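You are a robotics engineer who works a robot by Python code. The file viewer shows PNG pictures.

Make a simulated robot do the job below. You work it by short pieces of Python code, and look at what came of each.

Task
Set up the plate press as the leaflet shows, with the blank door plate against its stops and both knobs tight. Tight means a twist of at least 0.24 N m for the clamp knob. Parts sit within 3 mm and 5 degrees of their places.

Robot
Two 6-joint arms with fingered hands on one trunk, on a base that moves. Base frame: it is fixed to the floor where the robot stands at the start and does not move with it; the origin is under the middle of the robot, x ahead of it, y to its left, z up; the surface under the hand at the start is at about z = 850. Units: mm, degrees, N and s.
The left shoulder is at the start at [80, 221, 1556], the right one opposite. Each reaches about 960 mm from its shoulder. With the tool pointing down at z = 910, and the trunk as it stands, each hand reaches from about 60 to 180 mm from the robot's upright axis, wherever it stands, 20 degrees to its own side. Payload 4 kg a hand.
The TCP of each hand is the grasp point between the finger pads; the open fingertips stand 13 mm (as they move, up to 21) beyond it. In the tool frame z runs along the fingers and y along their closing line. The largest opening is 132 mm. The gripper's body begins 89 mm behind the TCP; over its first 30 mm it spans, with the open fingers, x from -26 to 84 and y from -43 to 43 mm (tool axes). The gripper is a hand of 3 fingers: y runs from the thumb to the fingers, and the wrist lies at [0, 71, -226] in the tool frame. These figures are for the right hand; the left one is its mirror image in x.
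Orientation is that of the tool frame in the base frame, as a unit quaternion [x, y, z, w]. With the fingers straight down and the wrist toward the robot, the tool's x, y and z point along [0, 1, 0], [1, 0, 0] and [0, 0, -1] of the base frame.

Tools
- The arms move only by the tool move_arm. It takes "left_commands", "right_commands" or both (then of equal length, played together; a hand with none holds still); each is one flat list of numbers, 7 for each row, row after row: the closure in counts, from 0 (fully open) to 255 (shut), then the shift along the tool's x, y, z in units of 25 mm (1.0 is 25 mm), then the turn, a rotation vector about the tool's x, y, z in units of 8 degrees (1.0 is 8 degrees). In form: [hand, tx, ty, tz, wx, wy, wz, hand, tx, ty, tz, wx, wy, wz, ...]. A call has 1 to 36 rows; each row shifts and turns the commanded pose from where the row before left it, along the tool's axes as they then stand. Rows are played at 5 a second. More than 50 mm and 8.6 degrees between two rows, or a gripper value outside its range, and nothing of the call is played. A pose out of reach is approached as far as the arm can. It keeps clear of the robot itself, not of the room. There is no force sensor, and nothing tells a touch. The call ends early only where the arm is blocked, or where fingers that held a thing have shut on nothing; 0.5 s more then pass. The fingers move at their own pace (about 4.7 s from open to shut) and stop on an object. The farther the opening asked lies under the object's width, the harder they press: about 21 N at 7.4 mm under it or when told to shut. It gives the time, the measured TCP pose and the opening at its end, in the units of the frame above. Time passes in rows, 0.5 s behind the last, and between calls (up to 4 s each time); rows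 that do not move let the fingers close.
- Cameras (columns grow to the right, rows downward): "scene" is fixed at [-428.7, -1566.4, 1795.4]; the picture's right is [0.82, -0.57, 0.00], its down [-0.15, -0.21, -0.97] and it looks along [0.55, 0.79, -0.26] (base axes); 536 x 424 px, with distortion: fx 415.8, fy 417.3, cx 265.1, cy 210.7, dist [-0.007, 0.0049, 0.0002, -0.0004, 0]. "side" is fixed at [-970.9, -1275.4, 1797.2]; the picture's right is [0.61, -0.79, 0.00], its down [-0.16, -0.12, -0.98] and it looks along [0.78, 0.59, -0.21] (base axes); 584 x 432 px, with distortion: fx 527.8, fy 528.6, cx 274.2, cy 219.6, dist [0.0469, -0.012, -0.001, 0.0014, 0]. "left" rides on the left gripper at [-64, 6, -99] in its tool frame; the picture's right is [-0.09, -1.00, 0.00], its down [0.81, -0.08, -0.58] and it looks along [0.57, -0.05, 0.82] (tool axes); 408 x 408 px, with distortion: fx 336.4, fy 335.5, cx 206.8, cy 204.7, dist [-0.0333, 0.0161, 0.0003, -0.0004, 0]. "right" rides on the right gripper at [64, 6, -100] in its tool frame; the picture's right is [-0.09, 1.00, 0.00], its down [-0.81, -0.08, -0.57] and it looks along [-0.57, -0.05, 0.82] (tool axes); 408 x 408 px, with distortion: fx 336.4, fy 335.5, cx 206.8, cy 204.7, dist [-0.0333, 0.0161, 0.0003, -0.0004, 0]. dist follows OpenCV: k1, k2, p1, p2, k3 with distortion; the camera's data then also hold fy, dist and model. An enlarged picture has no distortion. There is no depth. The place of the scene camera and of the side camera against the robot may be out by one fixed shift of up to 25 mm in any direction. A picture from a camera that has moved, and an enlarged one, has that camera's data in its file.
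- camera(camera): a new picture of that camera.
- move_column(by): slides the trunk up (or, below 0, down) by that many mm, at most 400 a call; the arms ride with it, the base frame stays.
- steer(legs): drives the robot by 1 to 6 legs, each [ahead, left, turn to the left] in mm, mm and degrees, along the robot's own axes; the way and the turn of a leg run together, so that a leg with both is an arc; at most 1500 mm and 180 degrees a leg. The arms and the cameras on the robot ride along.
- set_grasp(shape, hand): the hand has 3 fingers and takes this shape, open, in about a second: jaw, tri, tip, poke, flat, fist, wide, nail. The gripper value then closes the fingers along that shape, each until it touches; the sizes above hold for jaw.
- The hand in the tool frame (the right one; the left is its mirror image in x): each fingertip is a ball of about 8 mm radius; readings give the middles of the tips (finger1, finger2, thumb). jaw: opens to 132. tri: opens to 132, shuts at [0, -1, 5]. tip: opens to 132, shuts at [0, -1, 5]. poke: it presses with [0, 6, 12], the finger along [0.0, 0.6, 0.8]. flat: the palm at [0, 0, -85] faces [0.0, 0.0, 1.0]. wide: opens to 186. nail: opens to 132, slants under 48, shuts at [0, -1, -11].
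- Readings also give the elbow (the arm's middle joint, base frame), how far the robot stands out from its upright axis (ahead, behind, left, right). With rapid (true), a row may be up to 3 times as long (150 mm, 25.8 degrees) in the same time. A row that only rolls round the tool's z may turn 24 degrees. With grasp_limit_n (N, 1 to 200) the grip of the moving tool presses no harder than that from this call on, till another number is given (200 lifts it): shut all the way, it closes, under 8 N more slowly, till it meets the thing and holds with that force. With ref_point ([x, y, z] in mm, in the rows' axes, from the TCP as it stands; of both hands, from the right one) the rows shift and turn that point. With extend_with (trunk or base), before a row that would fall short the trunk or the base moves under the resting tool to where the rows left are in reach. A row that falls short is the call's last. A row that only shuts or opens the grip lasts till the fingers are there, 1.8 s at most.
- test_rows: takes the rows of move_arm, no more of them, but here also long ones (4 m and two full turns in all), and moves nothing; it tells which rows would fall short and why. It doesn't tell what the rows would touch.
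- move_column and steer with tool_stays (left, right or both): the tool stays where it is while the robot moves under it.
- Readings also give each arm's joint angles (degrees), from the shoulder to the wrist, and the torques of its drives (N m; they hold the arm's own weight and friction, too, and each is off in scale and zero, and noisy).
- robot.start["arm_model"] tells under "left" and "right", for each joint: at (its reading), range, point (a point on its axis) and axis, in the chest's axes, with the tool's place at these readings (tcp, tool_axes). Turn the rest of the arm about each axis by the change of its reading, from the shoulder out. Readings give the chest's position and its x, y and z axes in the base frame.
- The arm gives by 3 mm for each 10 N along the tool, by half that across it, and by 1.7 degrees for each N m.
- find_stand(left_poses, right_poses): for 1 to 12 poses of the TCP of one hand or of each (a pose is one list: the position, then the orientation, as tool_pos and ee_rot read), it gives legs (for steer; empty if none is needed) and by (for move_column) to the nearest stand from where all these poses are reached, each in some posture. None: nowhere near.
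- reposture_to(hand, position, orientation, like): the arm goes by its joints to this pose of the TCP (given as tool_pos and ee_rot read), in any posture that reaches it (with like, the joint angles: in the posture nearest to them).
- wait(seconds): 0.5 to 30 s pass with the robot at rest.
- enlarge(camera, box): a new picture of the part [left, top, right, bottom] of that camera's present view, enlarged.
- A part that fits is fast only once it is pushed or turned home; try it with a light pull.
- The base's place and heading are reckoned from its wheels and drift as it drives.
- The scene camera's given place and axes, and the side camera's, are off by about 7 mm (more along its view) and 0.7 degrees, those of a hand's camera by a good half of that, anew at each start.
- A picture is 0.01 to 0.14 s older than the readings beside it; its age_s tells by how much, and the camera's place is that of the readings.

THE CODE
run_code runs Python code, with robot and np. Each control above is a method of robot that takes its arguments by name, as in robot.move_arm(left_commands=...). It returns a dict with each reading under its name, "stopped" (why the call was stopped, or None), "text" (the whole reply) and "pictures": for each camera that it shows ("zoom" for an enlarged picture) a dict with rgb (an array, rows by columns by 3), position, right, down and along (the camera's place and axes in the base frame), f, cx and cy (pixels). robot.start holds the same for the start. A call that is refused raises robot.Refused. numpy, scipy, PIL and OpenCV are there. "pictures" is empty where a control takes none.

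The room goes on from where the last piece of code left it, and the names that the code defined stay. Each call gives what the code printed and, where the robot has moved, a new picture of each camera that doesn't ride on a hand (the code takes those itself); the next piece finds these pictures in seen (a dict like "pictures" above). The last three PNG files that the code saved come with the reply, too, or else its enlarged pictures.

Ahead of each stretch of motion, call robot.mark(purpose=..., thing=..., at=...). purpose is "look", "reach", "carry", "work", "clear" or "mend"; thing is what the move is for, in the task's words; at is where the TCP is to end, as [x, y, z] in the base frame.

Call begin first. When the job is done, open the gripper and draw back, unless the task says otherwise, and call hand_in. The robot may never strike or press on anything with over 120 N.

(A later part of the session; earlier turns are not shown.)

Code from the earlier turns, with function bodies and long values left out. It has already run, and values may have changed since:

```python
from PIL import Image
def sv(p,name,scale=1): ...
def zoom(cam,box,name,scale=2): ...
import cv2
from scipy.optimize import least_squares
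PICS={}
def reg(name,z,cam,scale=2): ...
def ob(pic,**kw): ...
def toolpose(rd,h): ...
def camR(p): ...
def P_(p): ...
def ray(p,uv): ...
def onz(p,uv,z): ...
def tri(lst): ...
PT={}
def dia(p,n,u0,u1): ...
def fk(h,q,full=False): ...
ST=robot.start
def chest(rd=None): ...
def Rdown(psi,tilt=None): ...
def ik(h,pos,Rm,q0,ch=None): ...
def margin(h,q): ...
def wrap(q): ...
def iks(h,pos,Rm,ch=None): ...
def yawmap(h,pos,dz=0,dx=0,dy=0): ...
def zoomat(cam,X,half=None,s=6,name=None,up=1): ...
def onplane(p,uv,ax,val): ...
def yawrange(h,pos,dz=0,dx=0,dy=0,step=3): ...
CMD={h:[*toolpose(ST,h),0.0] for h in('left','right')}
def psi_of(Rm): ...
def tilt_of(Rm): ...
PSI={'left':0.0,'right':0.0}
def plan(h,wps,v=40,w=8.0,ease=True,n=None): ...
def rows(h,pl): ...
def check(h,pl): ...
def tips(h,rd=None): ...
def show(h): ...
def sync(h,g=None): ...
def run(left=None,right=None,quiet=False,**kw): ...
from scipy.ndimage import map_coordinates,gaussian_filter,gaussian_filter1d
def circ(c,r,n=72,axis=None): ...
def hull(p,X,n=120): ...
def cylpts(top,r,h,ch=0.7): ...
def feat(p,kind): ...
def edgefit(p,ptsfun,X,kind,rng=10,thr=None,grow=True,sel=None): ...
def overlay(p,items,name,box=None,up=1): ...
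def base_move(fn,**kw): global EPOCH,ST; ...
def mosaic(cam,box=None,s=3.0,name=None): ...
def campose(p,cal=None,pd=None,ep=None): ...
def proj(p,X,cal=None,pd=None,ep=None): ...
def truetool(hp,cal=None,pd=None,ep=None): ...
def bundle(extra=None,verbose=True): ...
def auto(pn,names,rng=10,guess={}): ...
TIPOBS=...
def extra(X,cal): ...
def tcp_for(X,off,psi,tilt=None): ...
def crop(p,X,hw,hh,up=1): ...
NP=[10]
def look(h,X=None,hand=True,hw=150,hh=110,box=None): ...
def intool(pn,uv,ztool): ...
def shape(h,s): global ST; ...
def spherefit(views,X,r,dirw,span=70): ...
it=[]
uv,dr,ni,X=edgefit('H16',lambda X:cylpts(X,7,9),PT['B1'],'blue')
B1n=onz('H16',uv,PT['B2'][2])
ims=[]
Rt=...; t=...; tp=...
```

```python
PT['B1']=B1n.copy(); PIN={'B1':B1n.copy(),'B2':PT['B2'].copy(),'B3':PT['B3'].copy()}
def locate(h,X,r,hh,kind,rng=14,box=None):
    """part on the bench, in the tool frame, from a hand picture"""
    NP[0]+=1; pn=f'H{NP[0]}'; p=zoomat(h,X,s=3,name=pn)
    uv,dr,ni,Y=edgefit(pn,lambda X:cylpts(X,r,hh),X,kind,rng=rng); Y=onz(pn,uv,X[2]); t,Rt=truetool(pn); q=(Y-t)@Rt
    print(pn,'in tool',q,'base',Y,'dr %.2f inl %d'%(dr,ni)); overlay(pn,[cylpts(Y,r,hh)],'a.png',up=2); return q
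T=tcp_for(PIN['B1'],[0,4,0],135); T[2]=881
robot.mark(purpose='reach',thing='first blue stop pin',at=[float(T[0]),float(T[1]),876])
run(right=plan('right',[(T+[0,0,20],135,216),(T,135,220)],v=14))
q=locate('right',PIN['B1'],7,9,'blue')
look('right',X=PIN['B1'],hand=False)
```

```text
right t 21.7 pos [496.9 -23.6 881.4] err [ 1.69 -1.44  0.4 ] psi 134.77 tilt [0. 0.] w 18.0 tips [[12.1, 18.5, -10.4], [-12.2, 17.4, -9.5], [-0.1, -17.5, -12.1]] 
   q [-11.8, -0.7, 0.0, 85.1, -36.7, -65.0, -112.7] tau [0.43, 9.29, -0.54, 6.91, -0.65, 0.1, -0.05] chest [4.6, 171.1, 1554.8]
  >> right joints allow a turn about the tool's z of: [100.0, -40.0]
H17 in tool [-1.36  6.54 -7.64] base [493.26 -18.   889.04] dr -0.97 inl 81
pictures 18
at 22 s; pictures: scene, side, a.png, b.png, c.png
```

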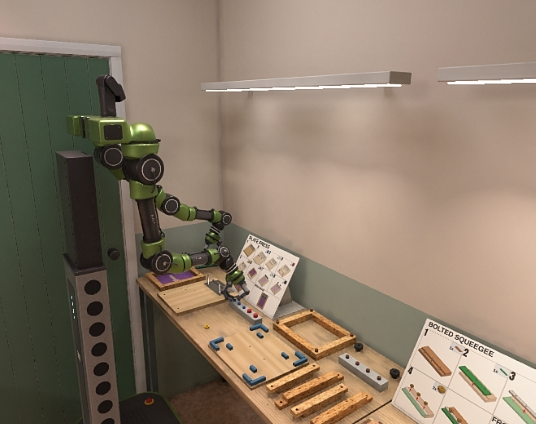

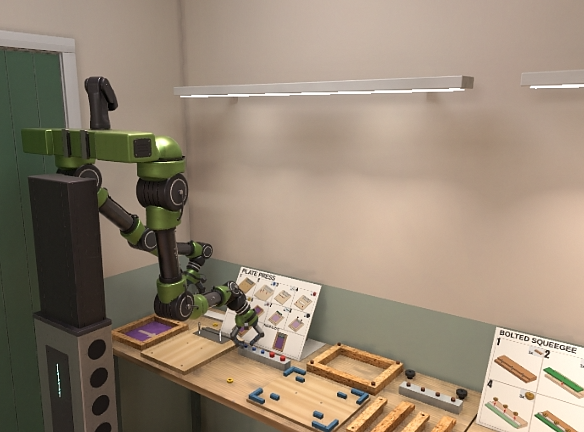

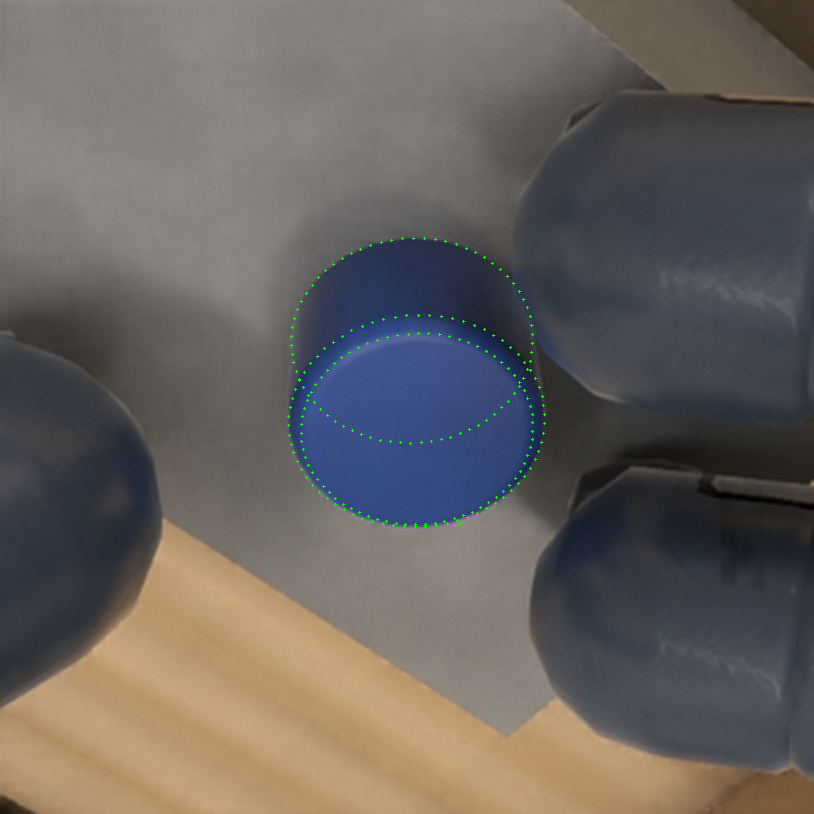

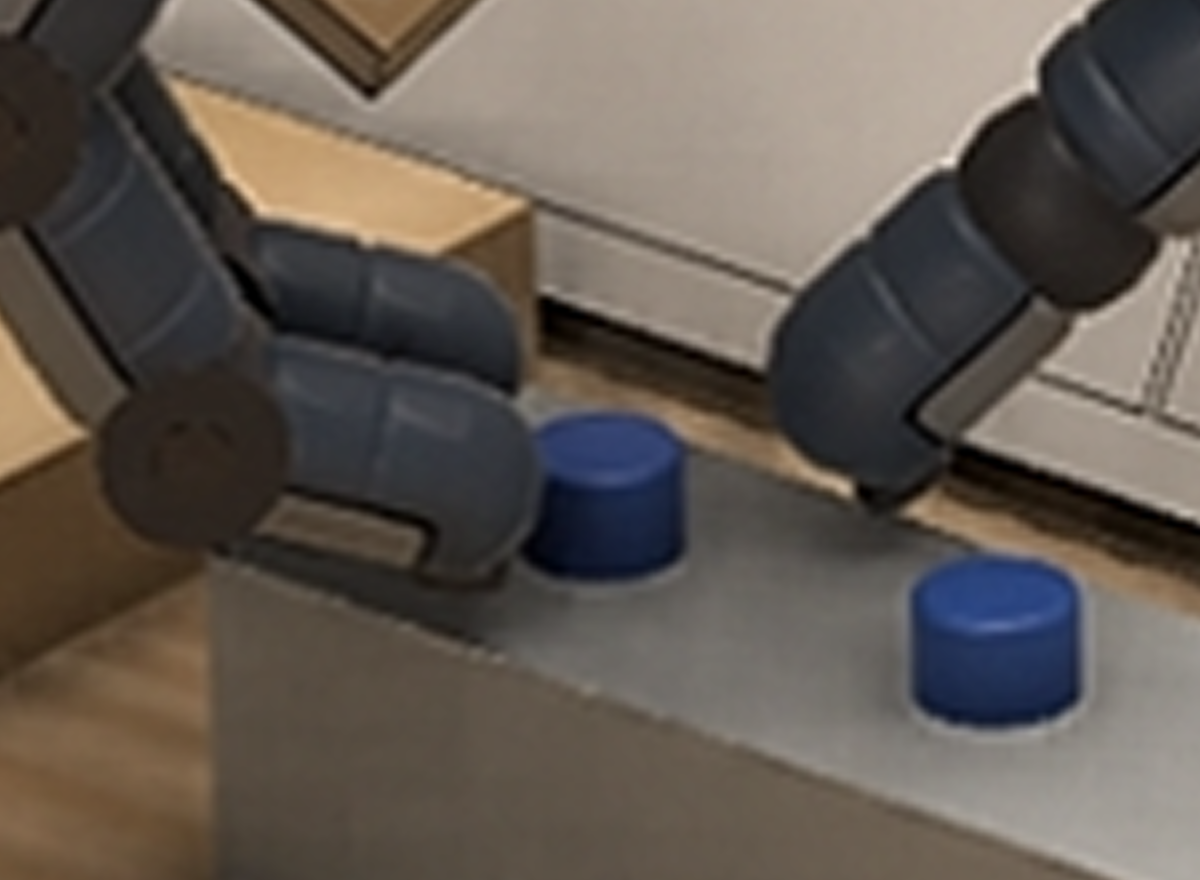

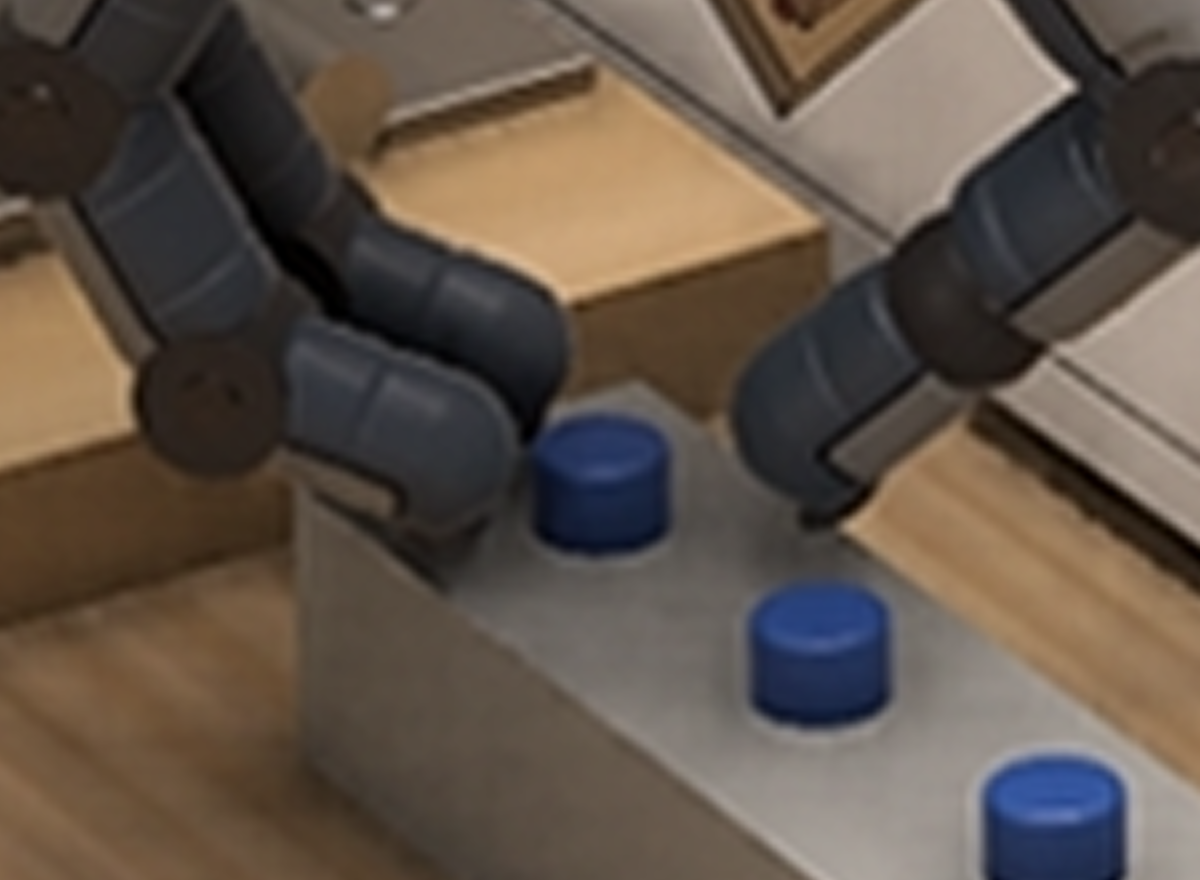

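```python
def corner(pn,uv,w=9):
    g=cv2.cvtColor(P_(pn)['rgb'],cv2.COLOR_RGB2LAB).astype(np.float32); best=None
    g=cv2.GaussianBlur(g,(0,0),1.0)*np.array([1,2.5,2.5],np.float32)
    gx=cv2.Sobel(g,cv2.CV_32F,1,0); gy=cv2.Sobel(g,cv2.CV_32F,0,1); c=np.array(uv,float)
    for it in range(6):
        x0,y0=int(round(c[0])),int(round(c[1])); ys,xs=np.mgrid[y0-2*w:y0+2*w+1,x0-2*w:x0+2*w+1]
        a=gx[ys,xs]; b=gy[ys,xs]; m=(a*a+b*b).sum(2); W=np.exp(-((xs-c[0])**2+(ys-c[1])**2)/(2*(1.3*w)**2))*(m>0.05*m.max())
        A11=(W*(a*a).sum(2)); A12=(W*(a*b).sum(2)); A22=(W*(b*b).sum(2))
        c=np.linalg.solve([[A11.sum(),A12.sum()],[A12.sum(),A22.sum()]],[(A11*xs+A12*ys).sum(),(A12*xs+A22*ys).sum()])
    return c
def pnp(pn,obs,sp=0.7,sr=0.12):
    """obs: list of (X,uv,sigma)"""
    p=P_(pn); X=np.array([o[0] for o in obs]); U=np.array([o[1] for o in obs],float); S=np.array([o[2] for o in obs])[:,None]
    s=least_squares(lambda x:np.r_[((proj(p,X,None,x)-U)/S).ravel(),x[:3]/sp,x[3:]/sr],np.zeros(6),loss='soft_l1',f_scale=2); p['pd']=s.x
    t,Rt=truetool(p); print('pnp',pn,'pd',s.x,'res',(proj(p,X)-U).ravel(),'\n  true tool',t,'minus reading',t-p['st'][p['cam']+'_tool_pos'],'psi %.2f'%psi_of(Rt),tilt_of(Rt)[:2]); return t,Rt
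def cy(pn,X,r,h,kind,rng=14,sg=0.7):
    uv,dr,ni,_=edgefit(pn,lambda X:cylpts(X,r,h),X,kind,rng=rng); return (X,uv,sg if ni>50 else 5)
p=mosaic('right',s=3,name='H18')
obs=[cy('H18',PIN['B1'],7,9,'blue'),cy('H18',PIN['B2'],7,9,'blue',18)]
pnp('H18',obs)
obs+=[(PT[k],corner('H18',proj('H18',PT[k])),1.5) for k in('hd2','bFR')]
t,Rt=pnp('H18',obs); print((PIN['B1']-t)@Rt)
tp=np.array(ST['right_fingertips'])@Rt.T+t
for i,sg,vw in((0,-1,[('H18',(-45,80)),('D18',(-50,30)),('C18',(-10,40))]),(1,-1,[('H18',(-45,80)),('D18',(-70,5)),('C18',(-60,35))]),(2,1,[('H18',(-65,55)),('D18',(-35,60)),('C18',(-35,55))])):
    X,r,m=spherefit(vw,tp[i],7.6 if i<2 else 8.4,sg*Rt[:,1]); print(i,(X-t)@Rt,r,m)
overlay('H18',[o[1] for o in obs]+[PT['sc3'],PT['sc2']],'a.png');
```

```text
pnp H18 pd [-0.38 -1.13  0.19  0.05 -0.02 -0.  ] res [-0.07 -0.13  0.03  0.03] 
  true tool [496.47 -24.5  880.54] minus reading [-0.43 -0.9  -0.86] psi 134.76 [-0.05  0.03]
pnp H18 pd [-0.51 -0.84  0.3   0.25  0.07 -0.07] res [-0.34  0.59 -0.01 -0.29 -0.42  0.46  6.19 -8.27] 
  true tool [496.42 -24.49 880.41] minus reading [-0.48 -0.89 -0.99] psi 134.87 [-0.14  0.2 ]
[-0.74  6.51 -8.63]
0 [ 10.29  19.61 -10.9 ] 7.589937005102775 0.8458337058095822
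1 [-11.12  24.9   -8.  ] 13.479593082033853 3.521820751885283
2 [ -0.23 -16.15 -13.67] 9.062611491426674 0.606646811418384
at 22 s; pictures: a.png
```

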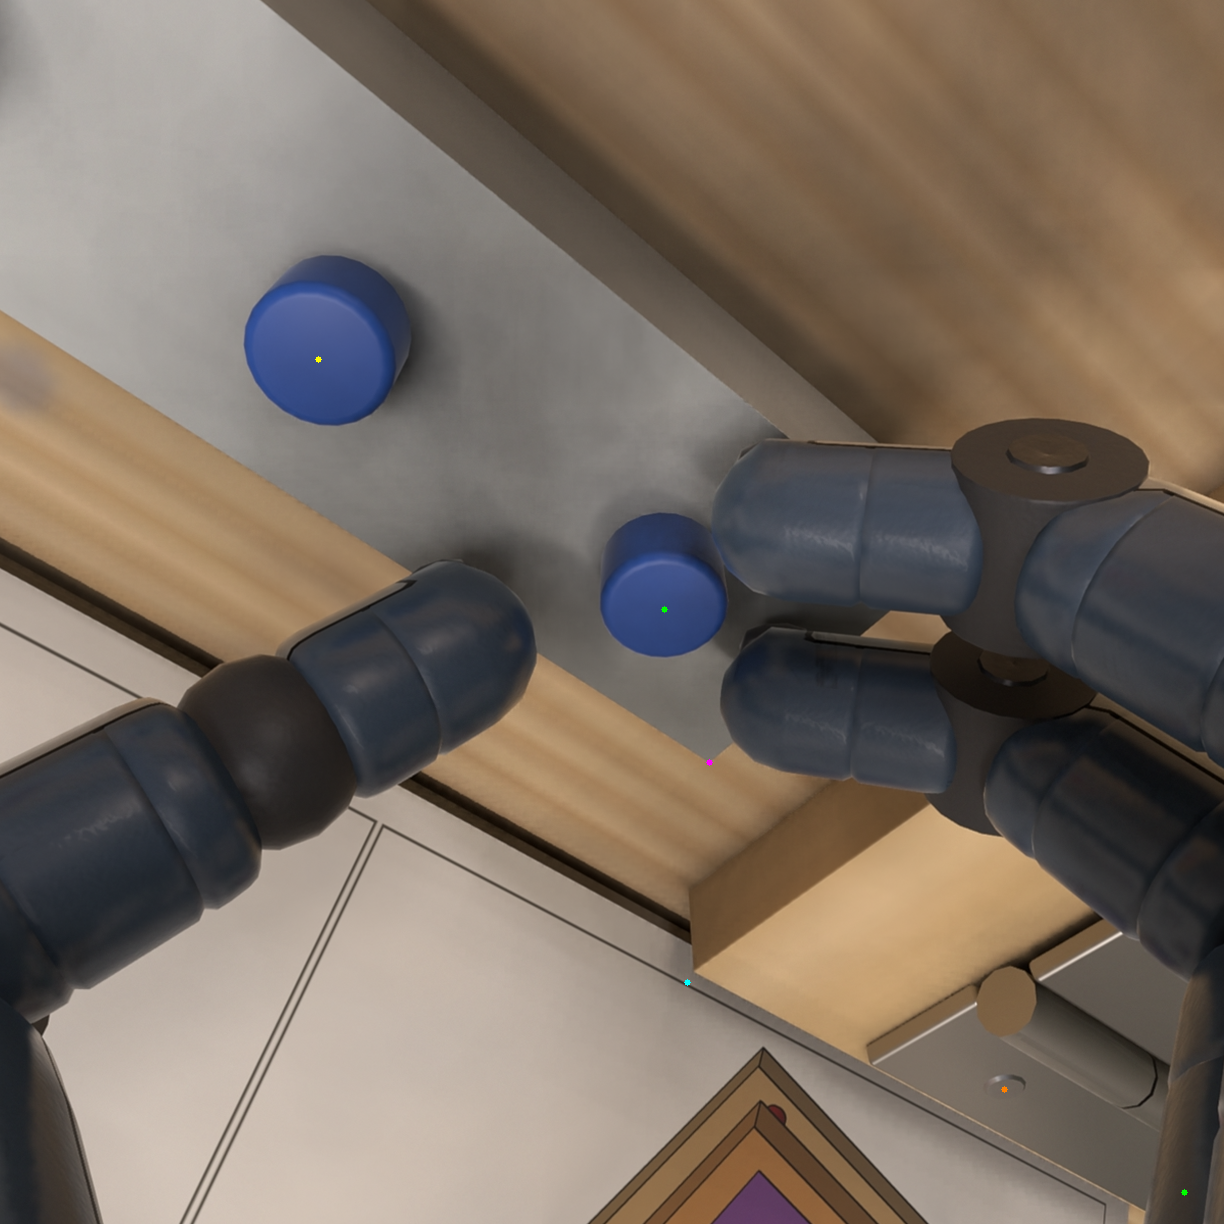

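```python
def rel(h,tool=(0,0,0),base=(0,0,0)): return CMD[h][0]+CMD[h][1]@np.array(tool,float)+np.array(base,float)
def hold(h,g,n=1,pos=None): return [((CMD[h][0] if pos is None else np.array(pos,float)).copy(),CMD[h][1].copy(),g,PSI[h])]*n
A=rel('right',(-0.6,2.4,2.0)); B=rel('right',(-0.6,2.6,5.3))
run(right=hold('right',220,1,A)+hold('right',220,2,B)+hold('right',255,3,B),grasp_limit_n=5)
n=look('right',X=PIN['B1'],box=[140,140,276,276])
```

```text
right t 23.7 pos [494.7 -21.5 877. ] err [ 0.9  -1.61  1.3 ] psi 134.77 tilt [ 0.04 -0.11] w 4.6 tips [[12.2, 9.7, -11.1], [-11.3, 6.9, -11.0], [-0.3, -10.6, -13.3]] 
   q [-12.2, -0.7, 0.0, 84.3, -37.1, -64.5, -111.7] tau [-0.4, 7.57, -0.59, 6.13, -0.2, -0.26, -0.13] chest [4.3, 171.1, 1554.8]
  >> right joints allow a turn about the tool's z of: [100.0, -40.0]
pictures 19
at 24 s; pictures: scene, side, a.png, b.png, c.png
```

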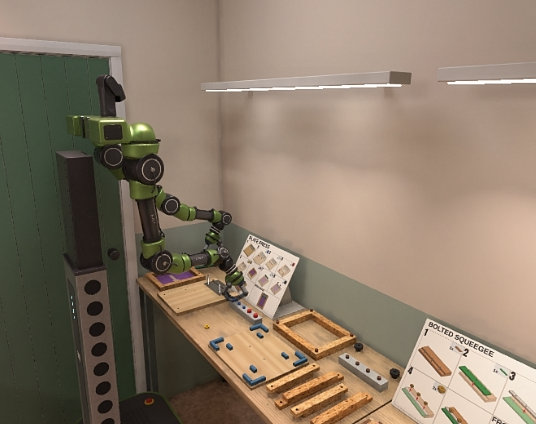

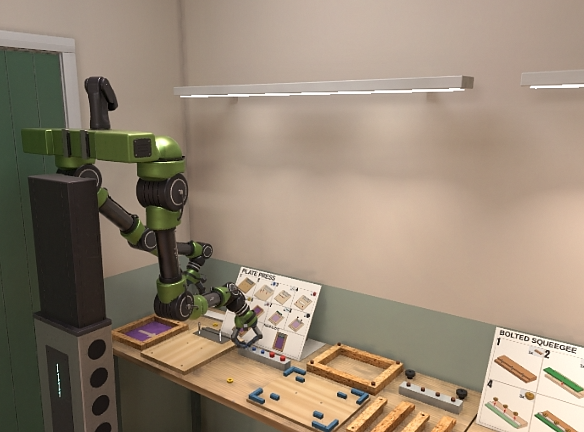

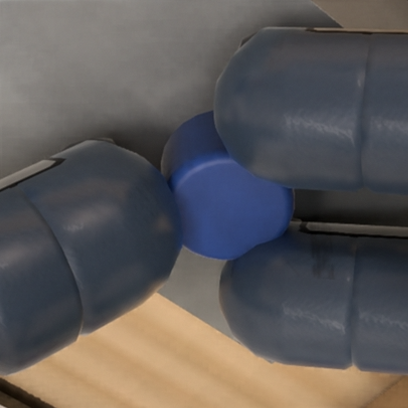

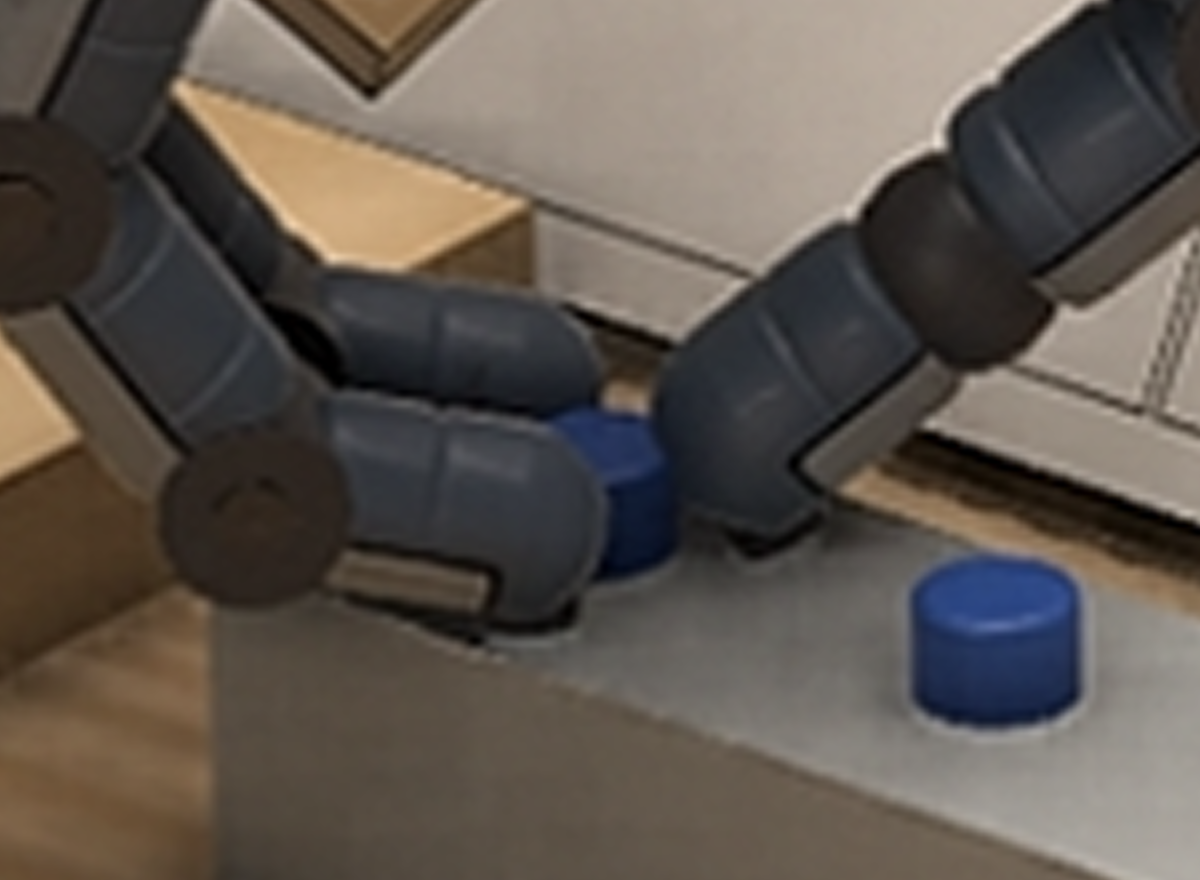

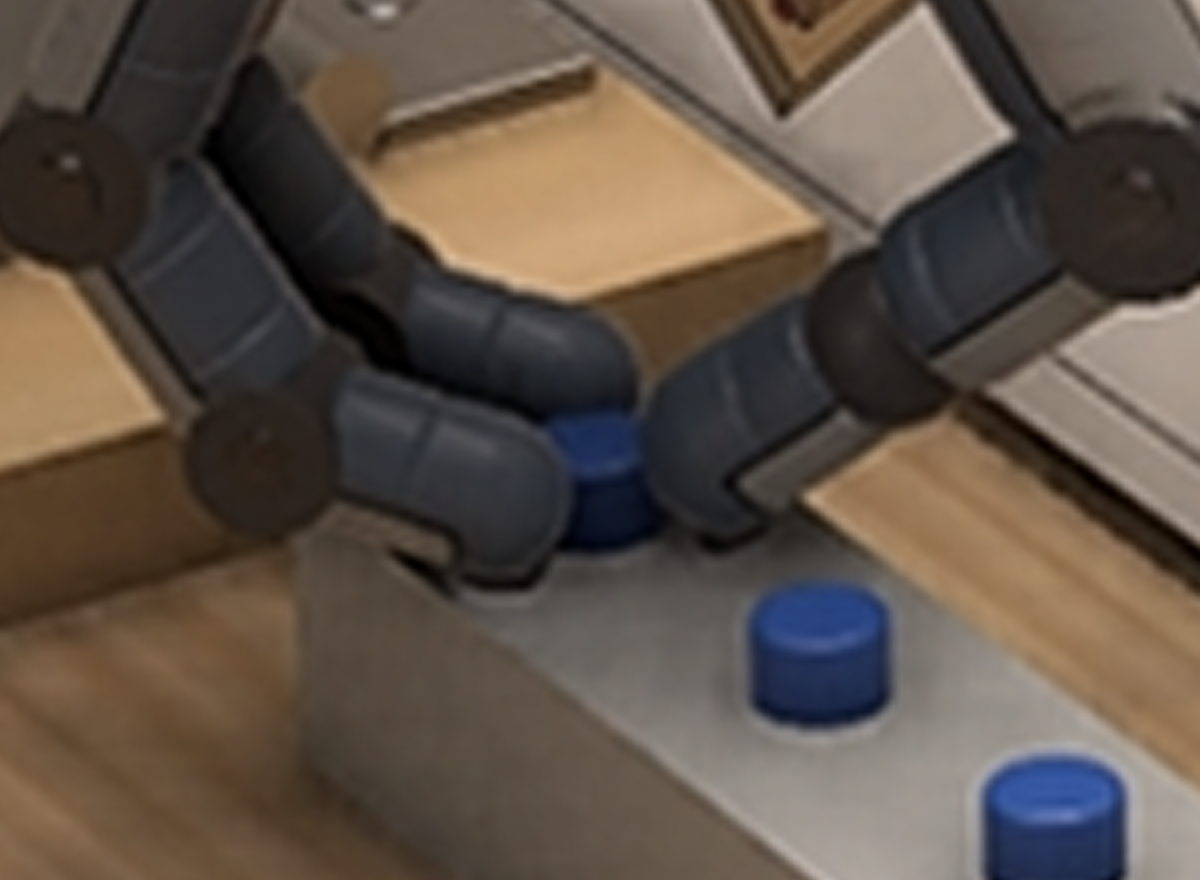

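```python
robot.mark(purpose='carry',thing='first blue stop pin',at=[365,246,866])
run(right=plan('right',[(rel('right',base=(0.5,-0.5,7)),)],v=4))
n=look('right',X=PIN['B1'],box=[140,140,276,276])
```

```text
right t 24.7 pos [494.8 -21.  883.6] err [ 0.5  -0.61  0.9 ] psi 134.77 tilt [0. 0.] w 4.1 tips [[12.2, 9.7, -11.1], [-12.3, 9.6, -11.0], [0.1, -10.9, -12.3]] 
   q [-12.2, -0.8, 0.0, 85.5, -36.7, -65.4, -112.5] tau [0.42, 10.08, -0.47, 7.41, -0.48, 0.1, -0.12] chest [4.4, 171.2, 1554.8]
  >> right joints allow a turn about the tool's z of: [100.0, -40.0]
pictures 20
at 25 s; pictures: scene, side, a.png, b.png, c.png
```

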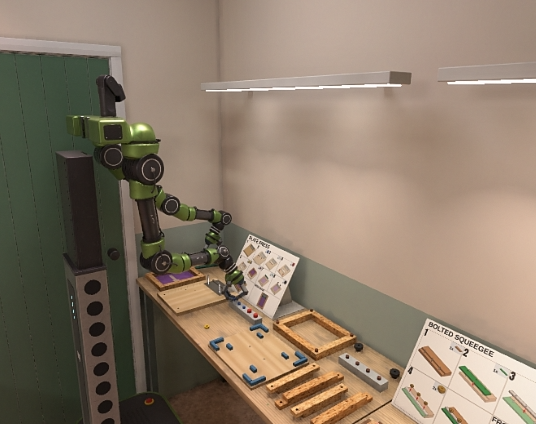

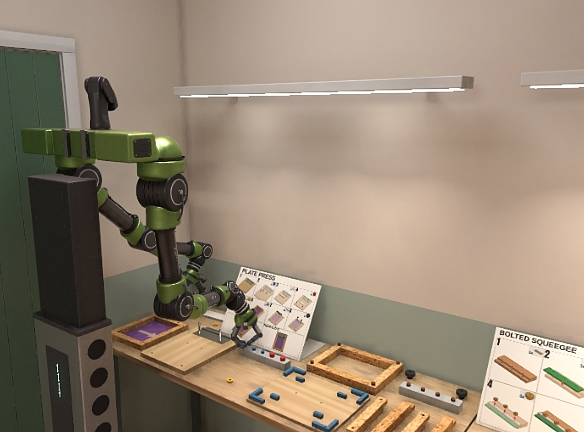

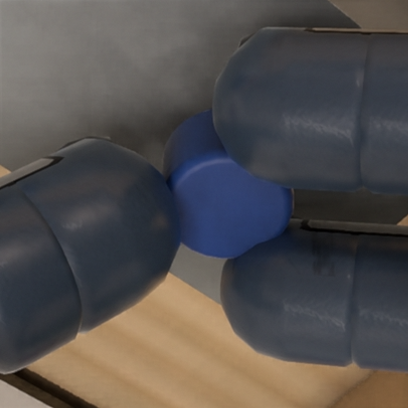

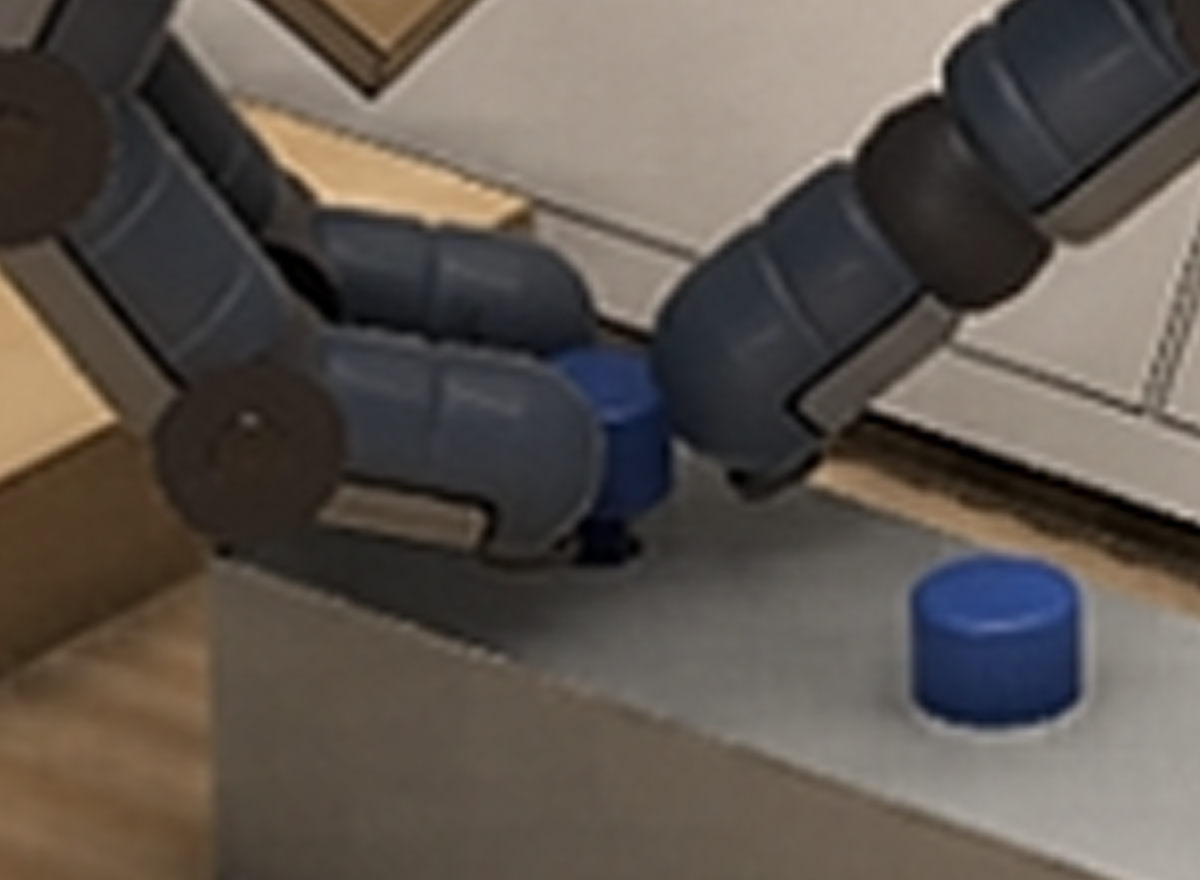

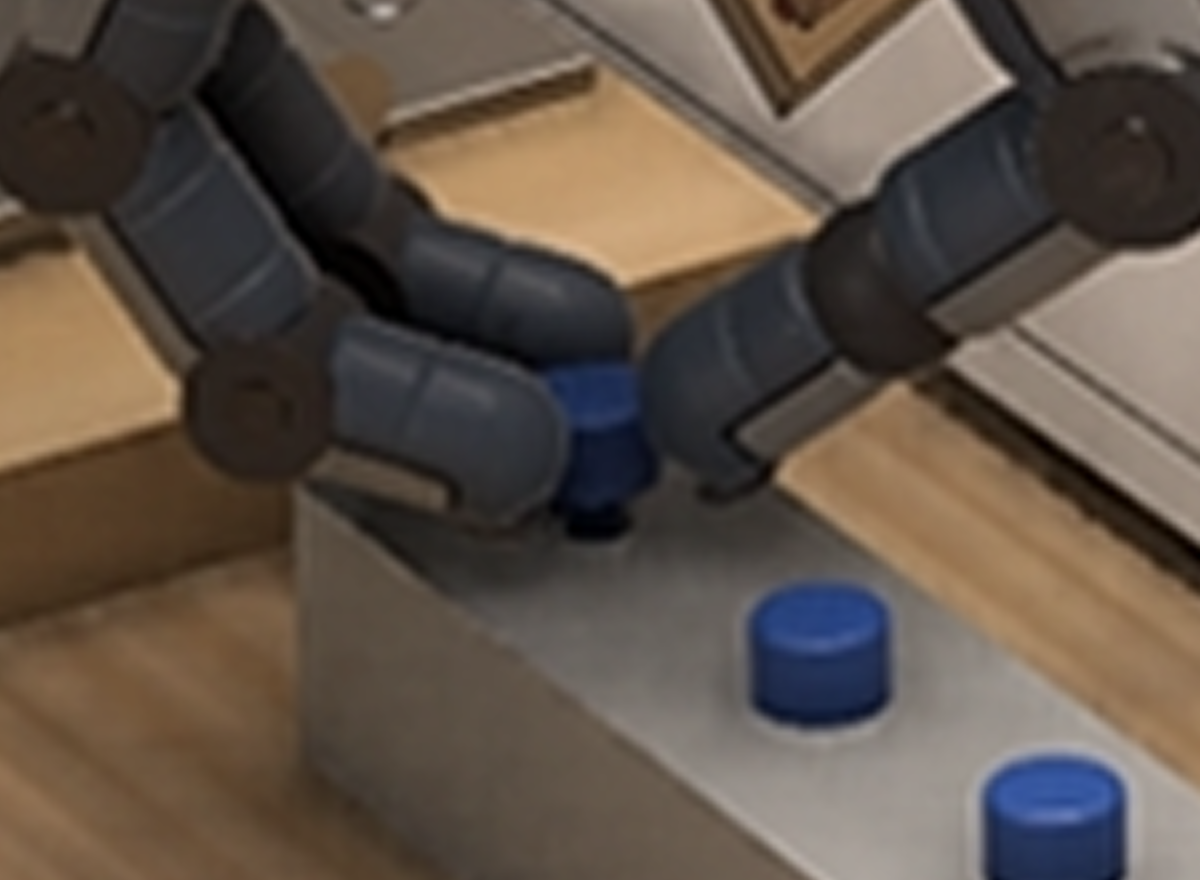

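```python
T=tcp_for(PT['hB1'],[0,4.8,0],135); T[2]=884
P0=CMD['right'][0].copy()
pl=plan('right',[(P0+[0,0,22],),([440,5,922],),([385,150,918],),(T+[0,-2,18],),(T,)],v=28)
pl=hold('right',255,1,P0+[0,0,6])+pl[1:] if np.linalg.norm(pl[0][0]-P0)<8 else hold('right',255,1,P0+[0,0,5])+pl
print(np.array([p[0] for p in pl]))
run(right=pl)
n=look('right',X=PT['hB1']+[0,0,12])
```

```text
[[494.3  -20.39 887.7 ]
 [494.3  -20.39 890.95]
 [490.42 -19.07 909.86]
 [466.12  -9.71 918.3 ]
 [442.17   3.09 921.93]
 [425.54  24.81 921.84]
 [413.95  49.71 921.39]
 [404.94  75.66 920.75]
 [397.33 102.07 919.95]
 [390.44 128.66 918.96]
 [383.66 155.27 917.73]
 [377.51 182.01 916.01]
 [371.97 208.79 913.23]
 [367.06 235.21 907.66]
 [365.87 245.56 892.24]
 [365.87 245.94 884.  ]]
right t 28.5 pos [367.1 244.5 886.9] err [ 1.23 -1.44  2.9 ] psi 134.67 tilt [-0.15  0.06] w 3.4 tips [[11.6, 9.8, -9.6], [-12.3, 9.6, -11.0], [0.1, -10.9, -12.3]] 
   q [-55.8, 6.6, 0.0, 77.0, -39.3, -92.2, -77.3] tau [0.12, 12.36, -0.55, 6.47, -0.54, -0.2, -0.05] chest [4.1, 172.1, 1555.1]
  >> right joints allow a turn about the tool's z of: [50.0, -80.0]
pictures 21
at 28 s; pictures: scene, side, a.png, b.png, c.png
```

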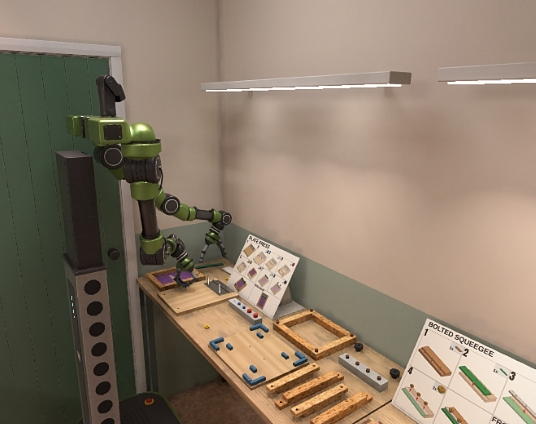

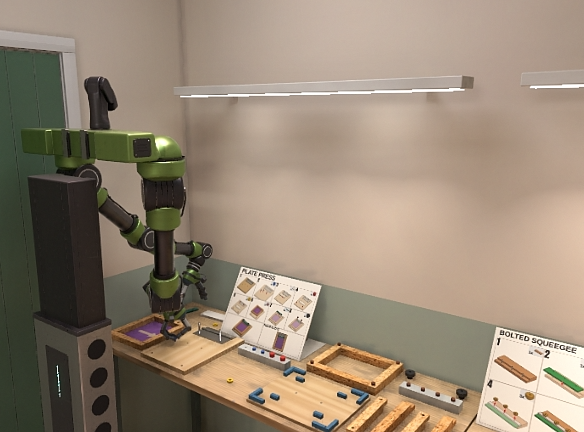

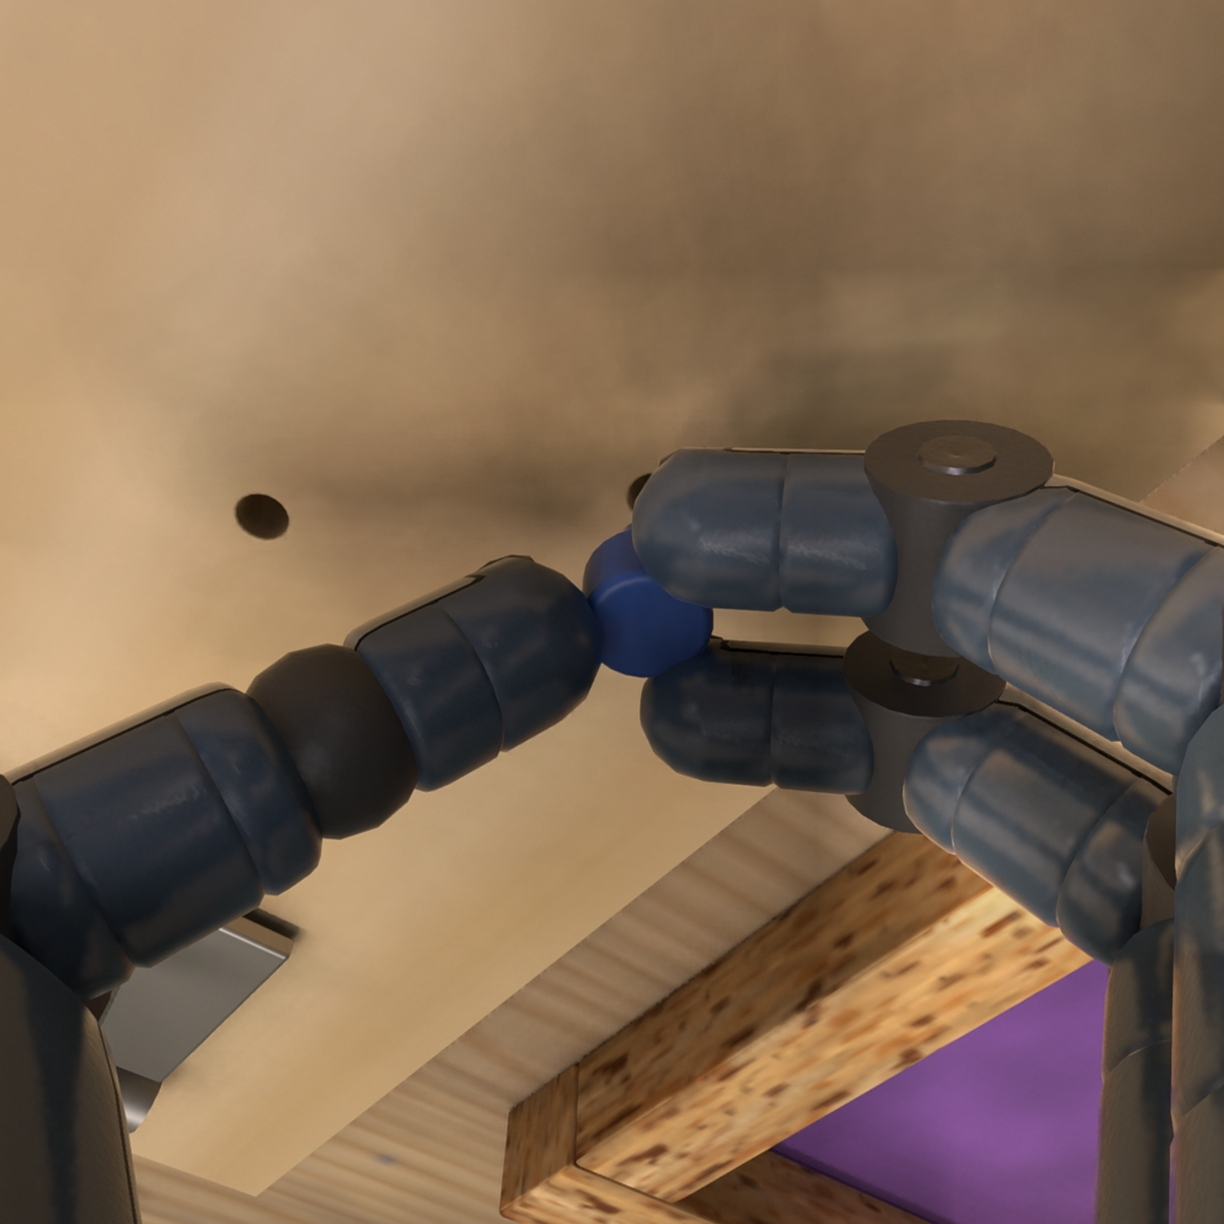

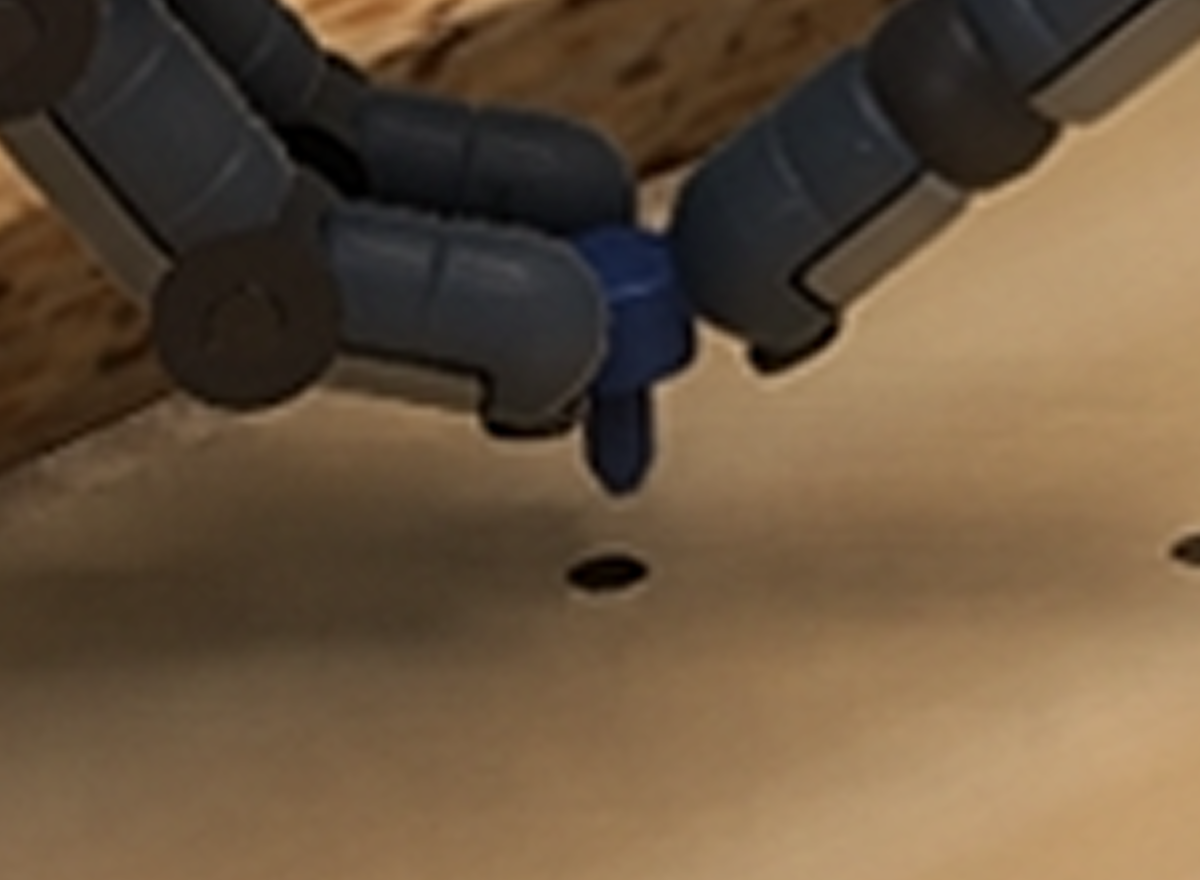

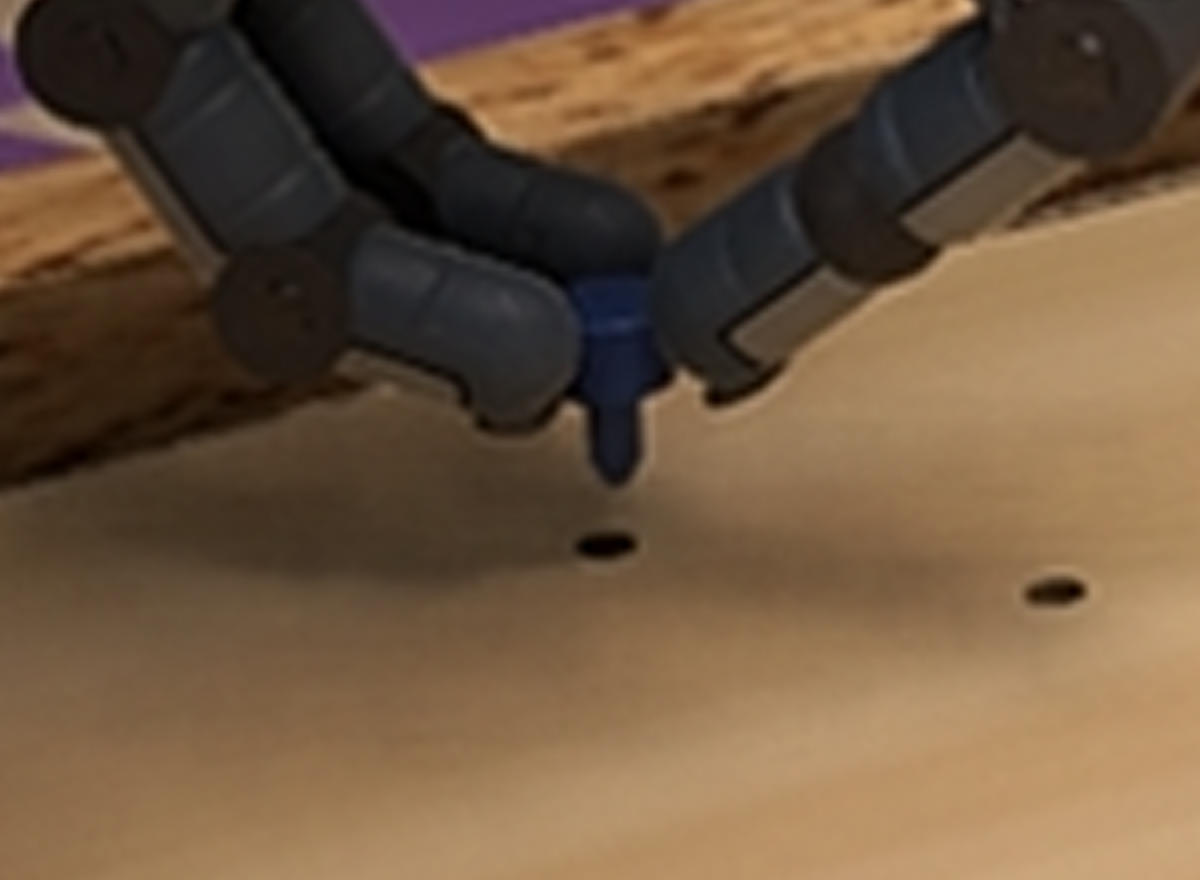

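```python
def uncrop(pn,X,uv,hw=150,hh=110):
    u=proj(pn,X); up=600/hw; return np.array([int(u[0]-hw)+uv[0]/up,int(u[1]-hh)+uv[1]/up])
Xc=PT['hB1']+[0,0,12]
obs=[cy('H21',PT['hB2'],3.5,0,'dark',16),(PT['bFL'],(257,1196),1.5),(PT['fFRb'],(509,1109),2),(PT['fFR'],(501,1215),2),(PT['lfNL'],(288,957),3)]
t,Rt=pnp('H21',obs,sp=1.2)
uv,dr,ni,_=edgefit('H21',lambda X:circ(X,3.5),PT['hB1'],'dark',rng=6,grow=False,sel=lambda V,N:(N[:,0]<-0.3)&(N[:,1]<0.1)); print('hB1 in H21',uv,proj('H21',PT['hB1']),ni)
def heldfit(pn,q0,r,h,kind,rng=10):
    t,Rt=truetool(pn); X=t+Rt@np.array(q0,float)
    uv,dr,ni,Y=edgefit(pn,lambda X:cylpts(X,r,h),X,kind,rng=rng,grow=False,sel=lambda V,N:((N[:,0]<-0.35)&(N[:,1]<-0.25))|((N[:,1]>0.8)&(N[:,0]<0.15))|((N[:,0]>0.95)))
    print('held',intool(pn,uv,q0[2]),ni); return uv,Y
uv,Y=heldfit('H21',[0,4.8,-12.3],7,9,'blue')
rays=[]
for pn,tip,hole in(('D21',(620,487),(607,573)),('C21',(616,482),(606,545))):
    e=cy(pn,PT['hB1'],3.5,0,'dark',4)[1]-proj(pn,PT['hB1']); print(pn,e,uncrop(pn,Xc,hole)-proj(pn,PT['hB1']))
    rays.append((pn,uncrop(pn,Xc,tip)-e))
tipX=tri(rays); print('tip by fixed cams - hole (tool axes)',(tipX-PT['hB1'])@Rt)
for L in(20,21,22):
    s=least_squares(lambda X:np.r_[(proj('H21',X)-uv)/2,(proj('D21',X-[0,0,L])-rays[0][1])/0.4,(proj('C21',X-[0,0,L])-rays[1][1])/0.4],tipX+[0,0,L]); print(L,'top in tool',(s.x-t)@Rt,'minus hole',(s.x-PT['hB1'])@Rt,s.fun)
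overlay('H21',[cylpts(Y,7,9),circ(PT['hB1'],3.5)],'a.png',box=[520,420,800,720],up=3);
```

```text
pnp H21 pd [ 0.78 -0.61 -0.3  -0.05 -0.    0.06] res [ 0.12 -0.08 -0.07  0.29  2.61  3.39 -3.38 -1.75 -1.01 -0.8 ] 
  true tool [366.15 244.73 886.85] minus reading [-0.95  0.23 -0.05] psi 134.62 [-0.09  0.04]
hB1 in H21 [654.46 497.23] [654.38 496.28] 26
held [  1.38   4.91 -12.3 ] 20
D21 [-0.28 -0.08] [-0.22 -0.1 ]
C21 [-0.2   0.06] [-0.15 -0.09]
tip by fixed cams - hole (tool axes) [-0.09 -1.44 -7.6 ]
20 top in tool [-1.5   4.61 -8.18] minus hole [ -0.85  -1.26 -27.28] [-0.79 -0.28 -0.87  0.71  0.66 -1.04]
21 top in tool [-0.79  4.51 -9.47] minus hole [ -0.14  -1.35 -28.57] [-1.39  0.61 -0.55  0.9  -0.36 -0.8 ]
22 top in tool [ -0.07   4.42 -10.77] minus hole [  0.58  -1.45 -29.86] [-2.01  1.5  -0.23  1.09 -1.4  -0.55]
at 28 s; pictures: a.png
```

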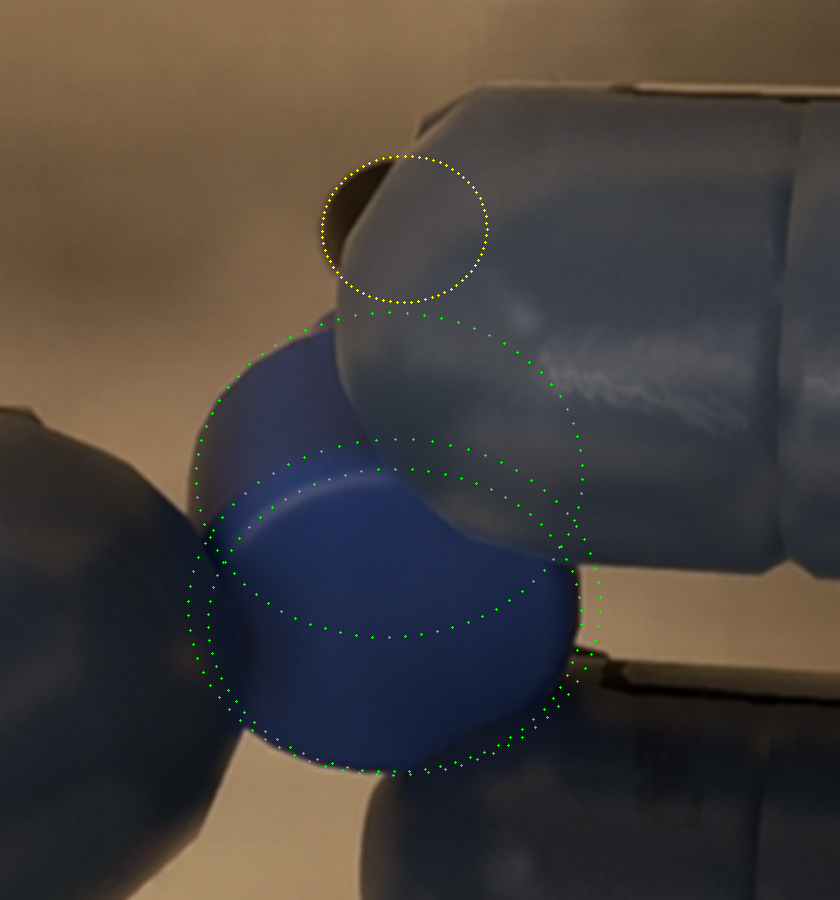

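```python
pl=sum([hold('right',255,1,rel('right',(0,1.4,d))) for d in(2,5,8,11,14,17)],[])
run(right=pl)
n=look('right',X=PT['hB1']+[0,0,12],box=[140,140,276,276])
```

```text
right t 30.4 pos [365.5 247.2 868.3] err [0.62 0.27 1.3 ] psi 134.67 tilt [-0.06 -0.15] w 3.4 tips [[11.6, 9.8, -9.6], [-12.3, 9.6, -11.0], [0.1, -10.9, -12.3]] 
   q [-56.0, 7.3, 0.0, 73.3, -39.2, -89.9, -75.2] tau [0.06, 11.8, -0.53, 6.6, -0.61, -0.3, -0.11] chest [4.1, 172.3, 1555.1]
  >> right joints allow a turn about the tool's z of: [70.0, -80.0]
pictures 22
at 30 s; pictures: scene, side, a.png, b.png, c.png
```

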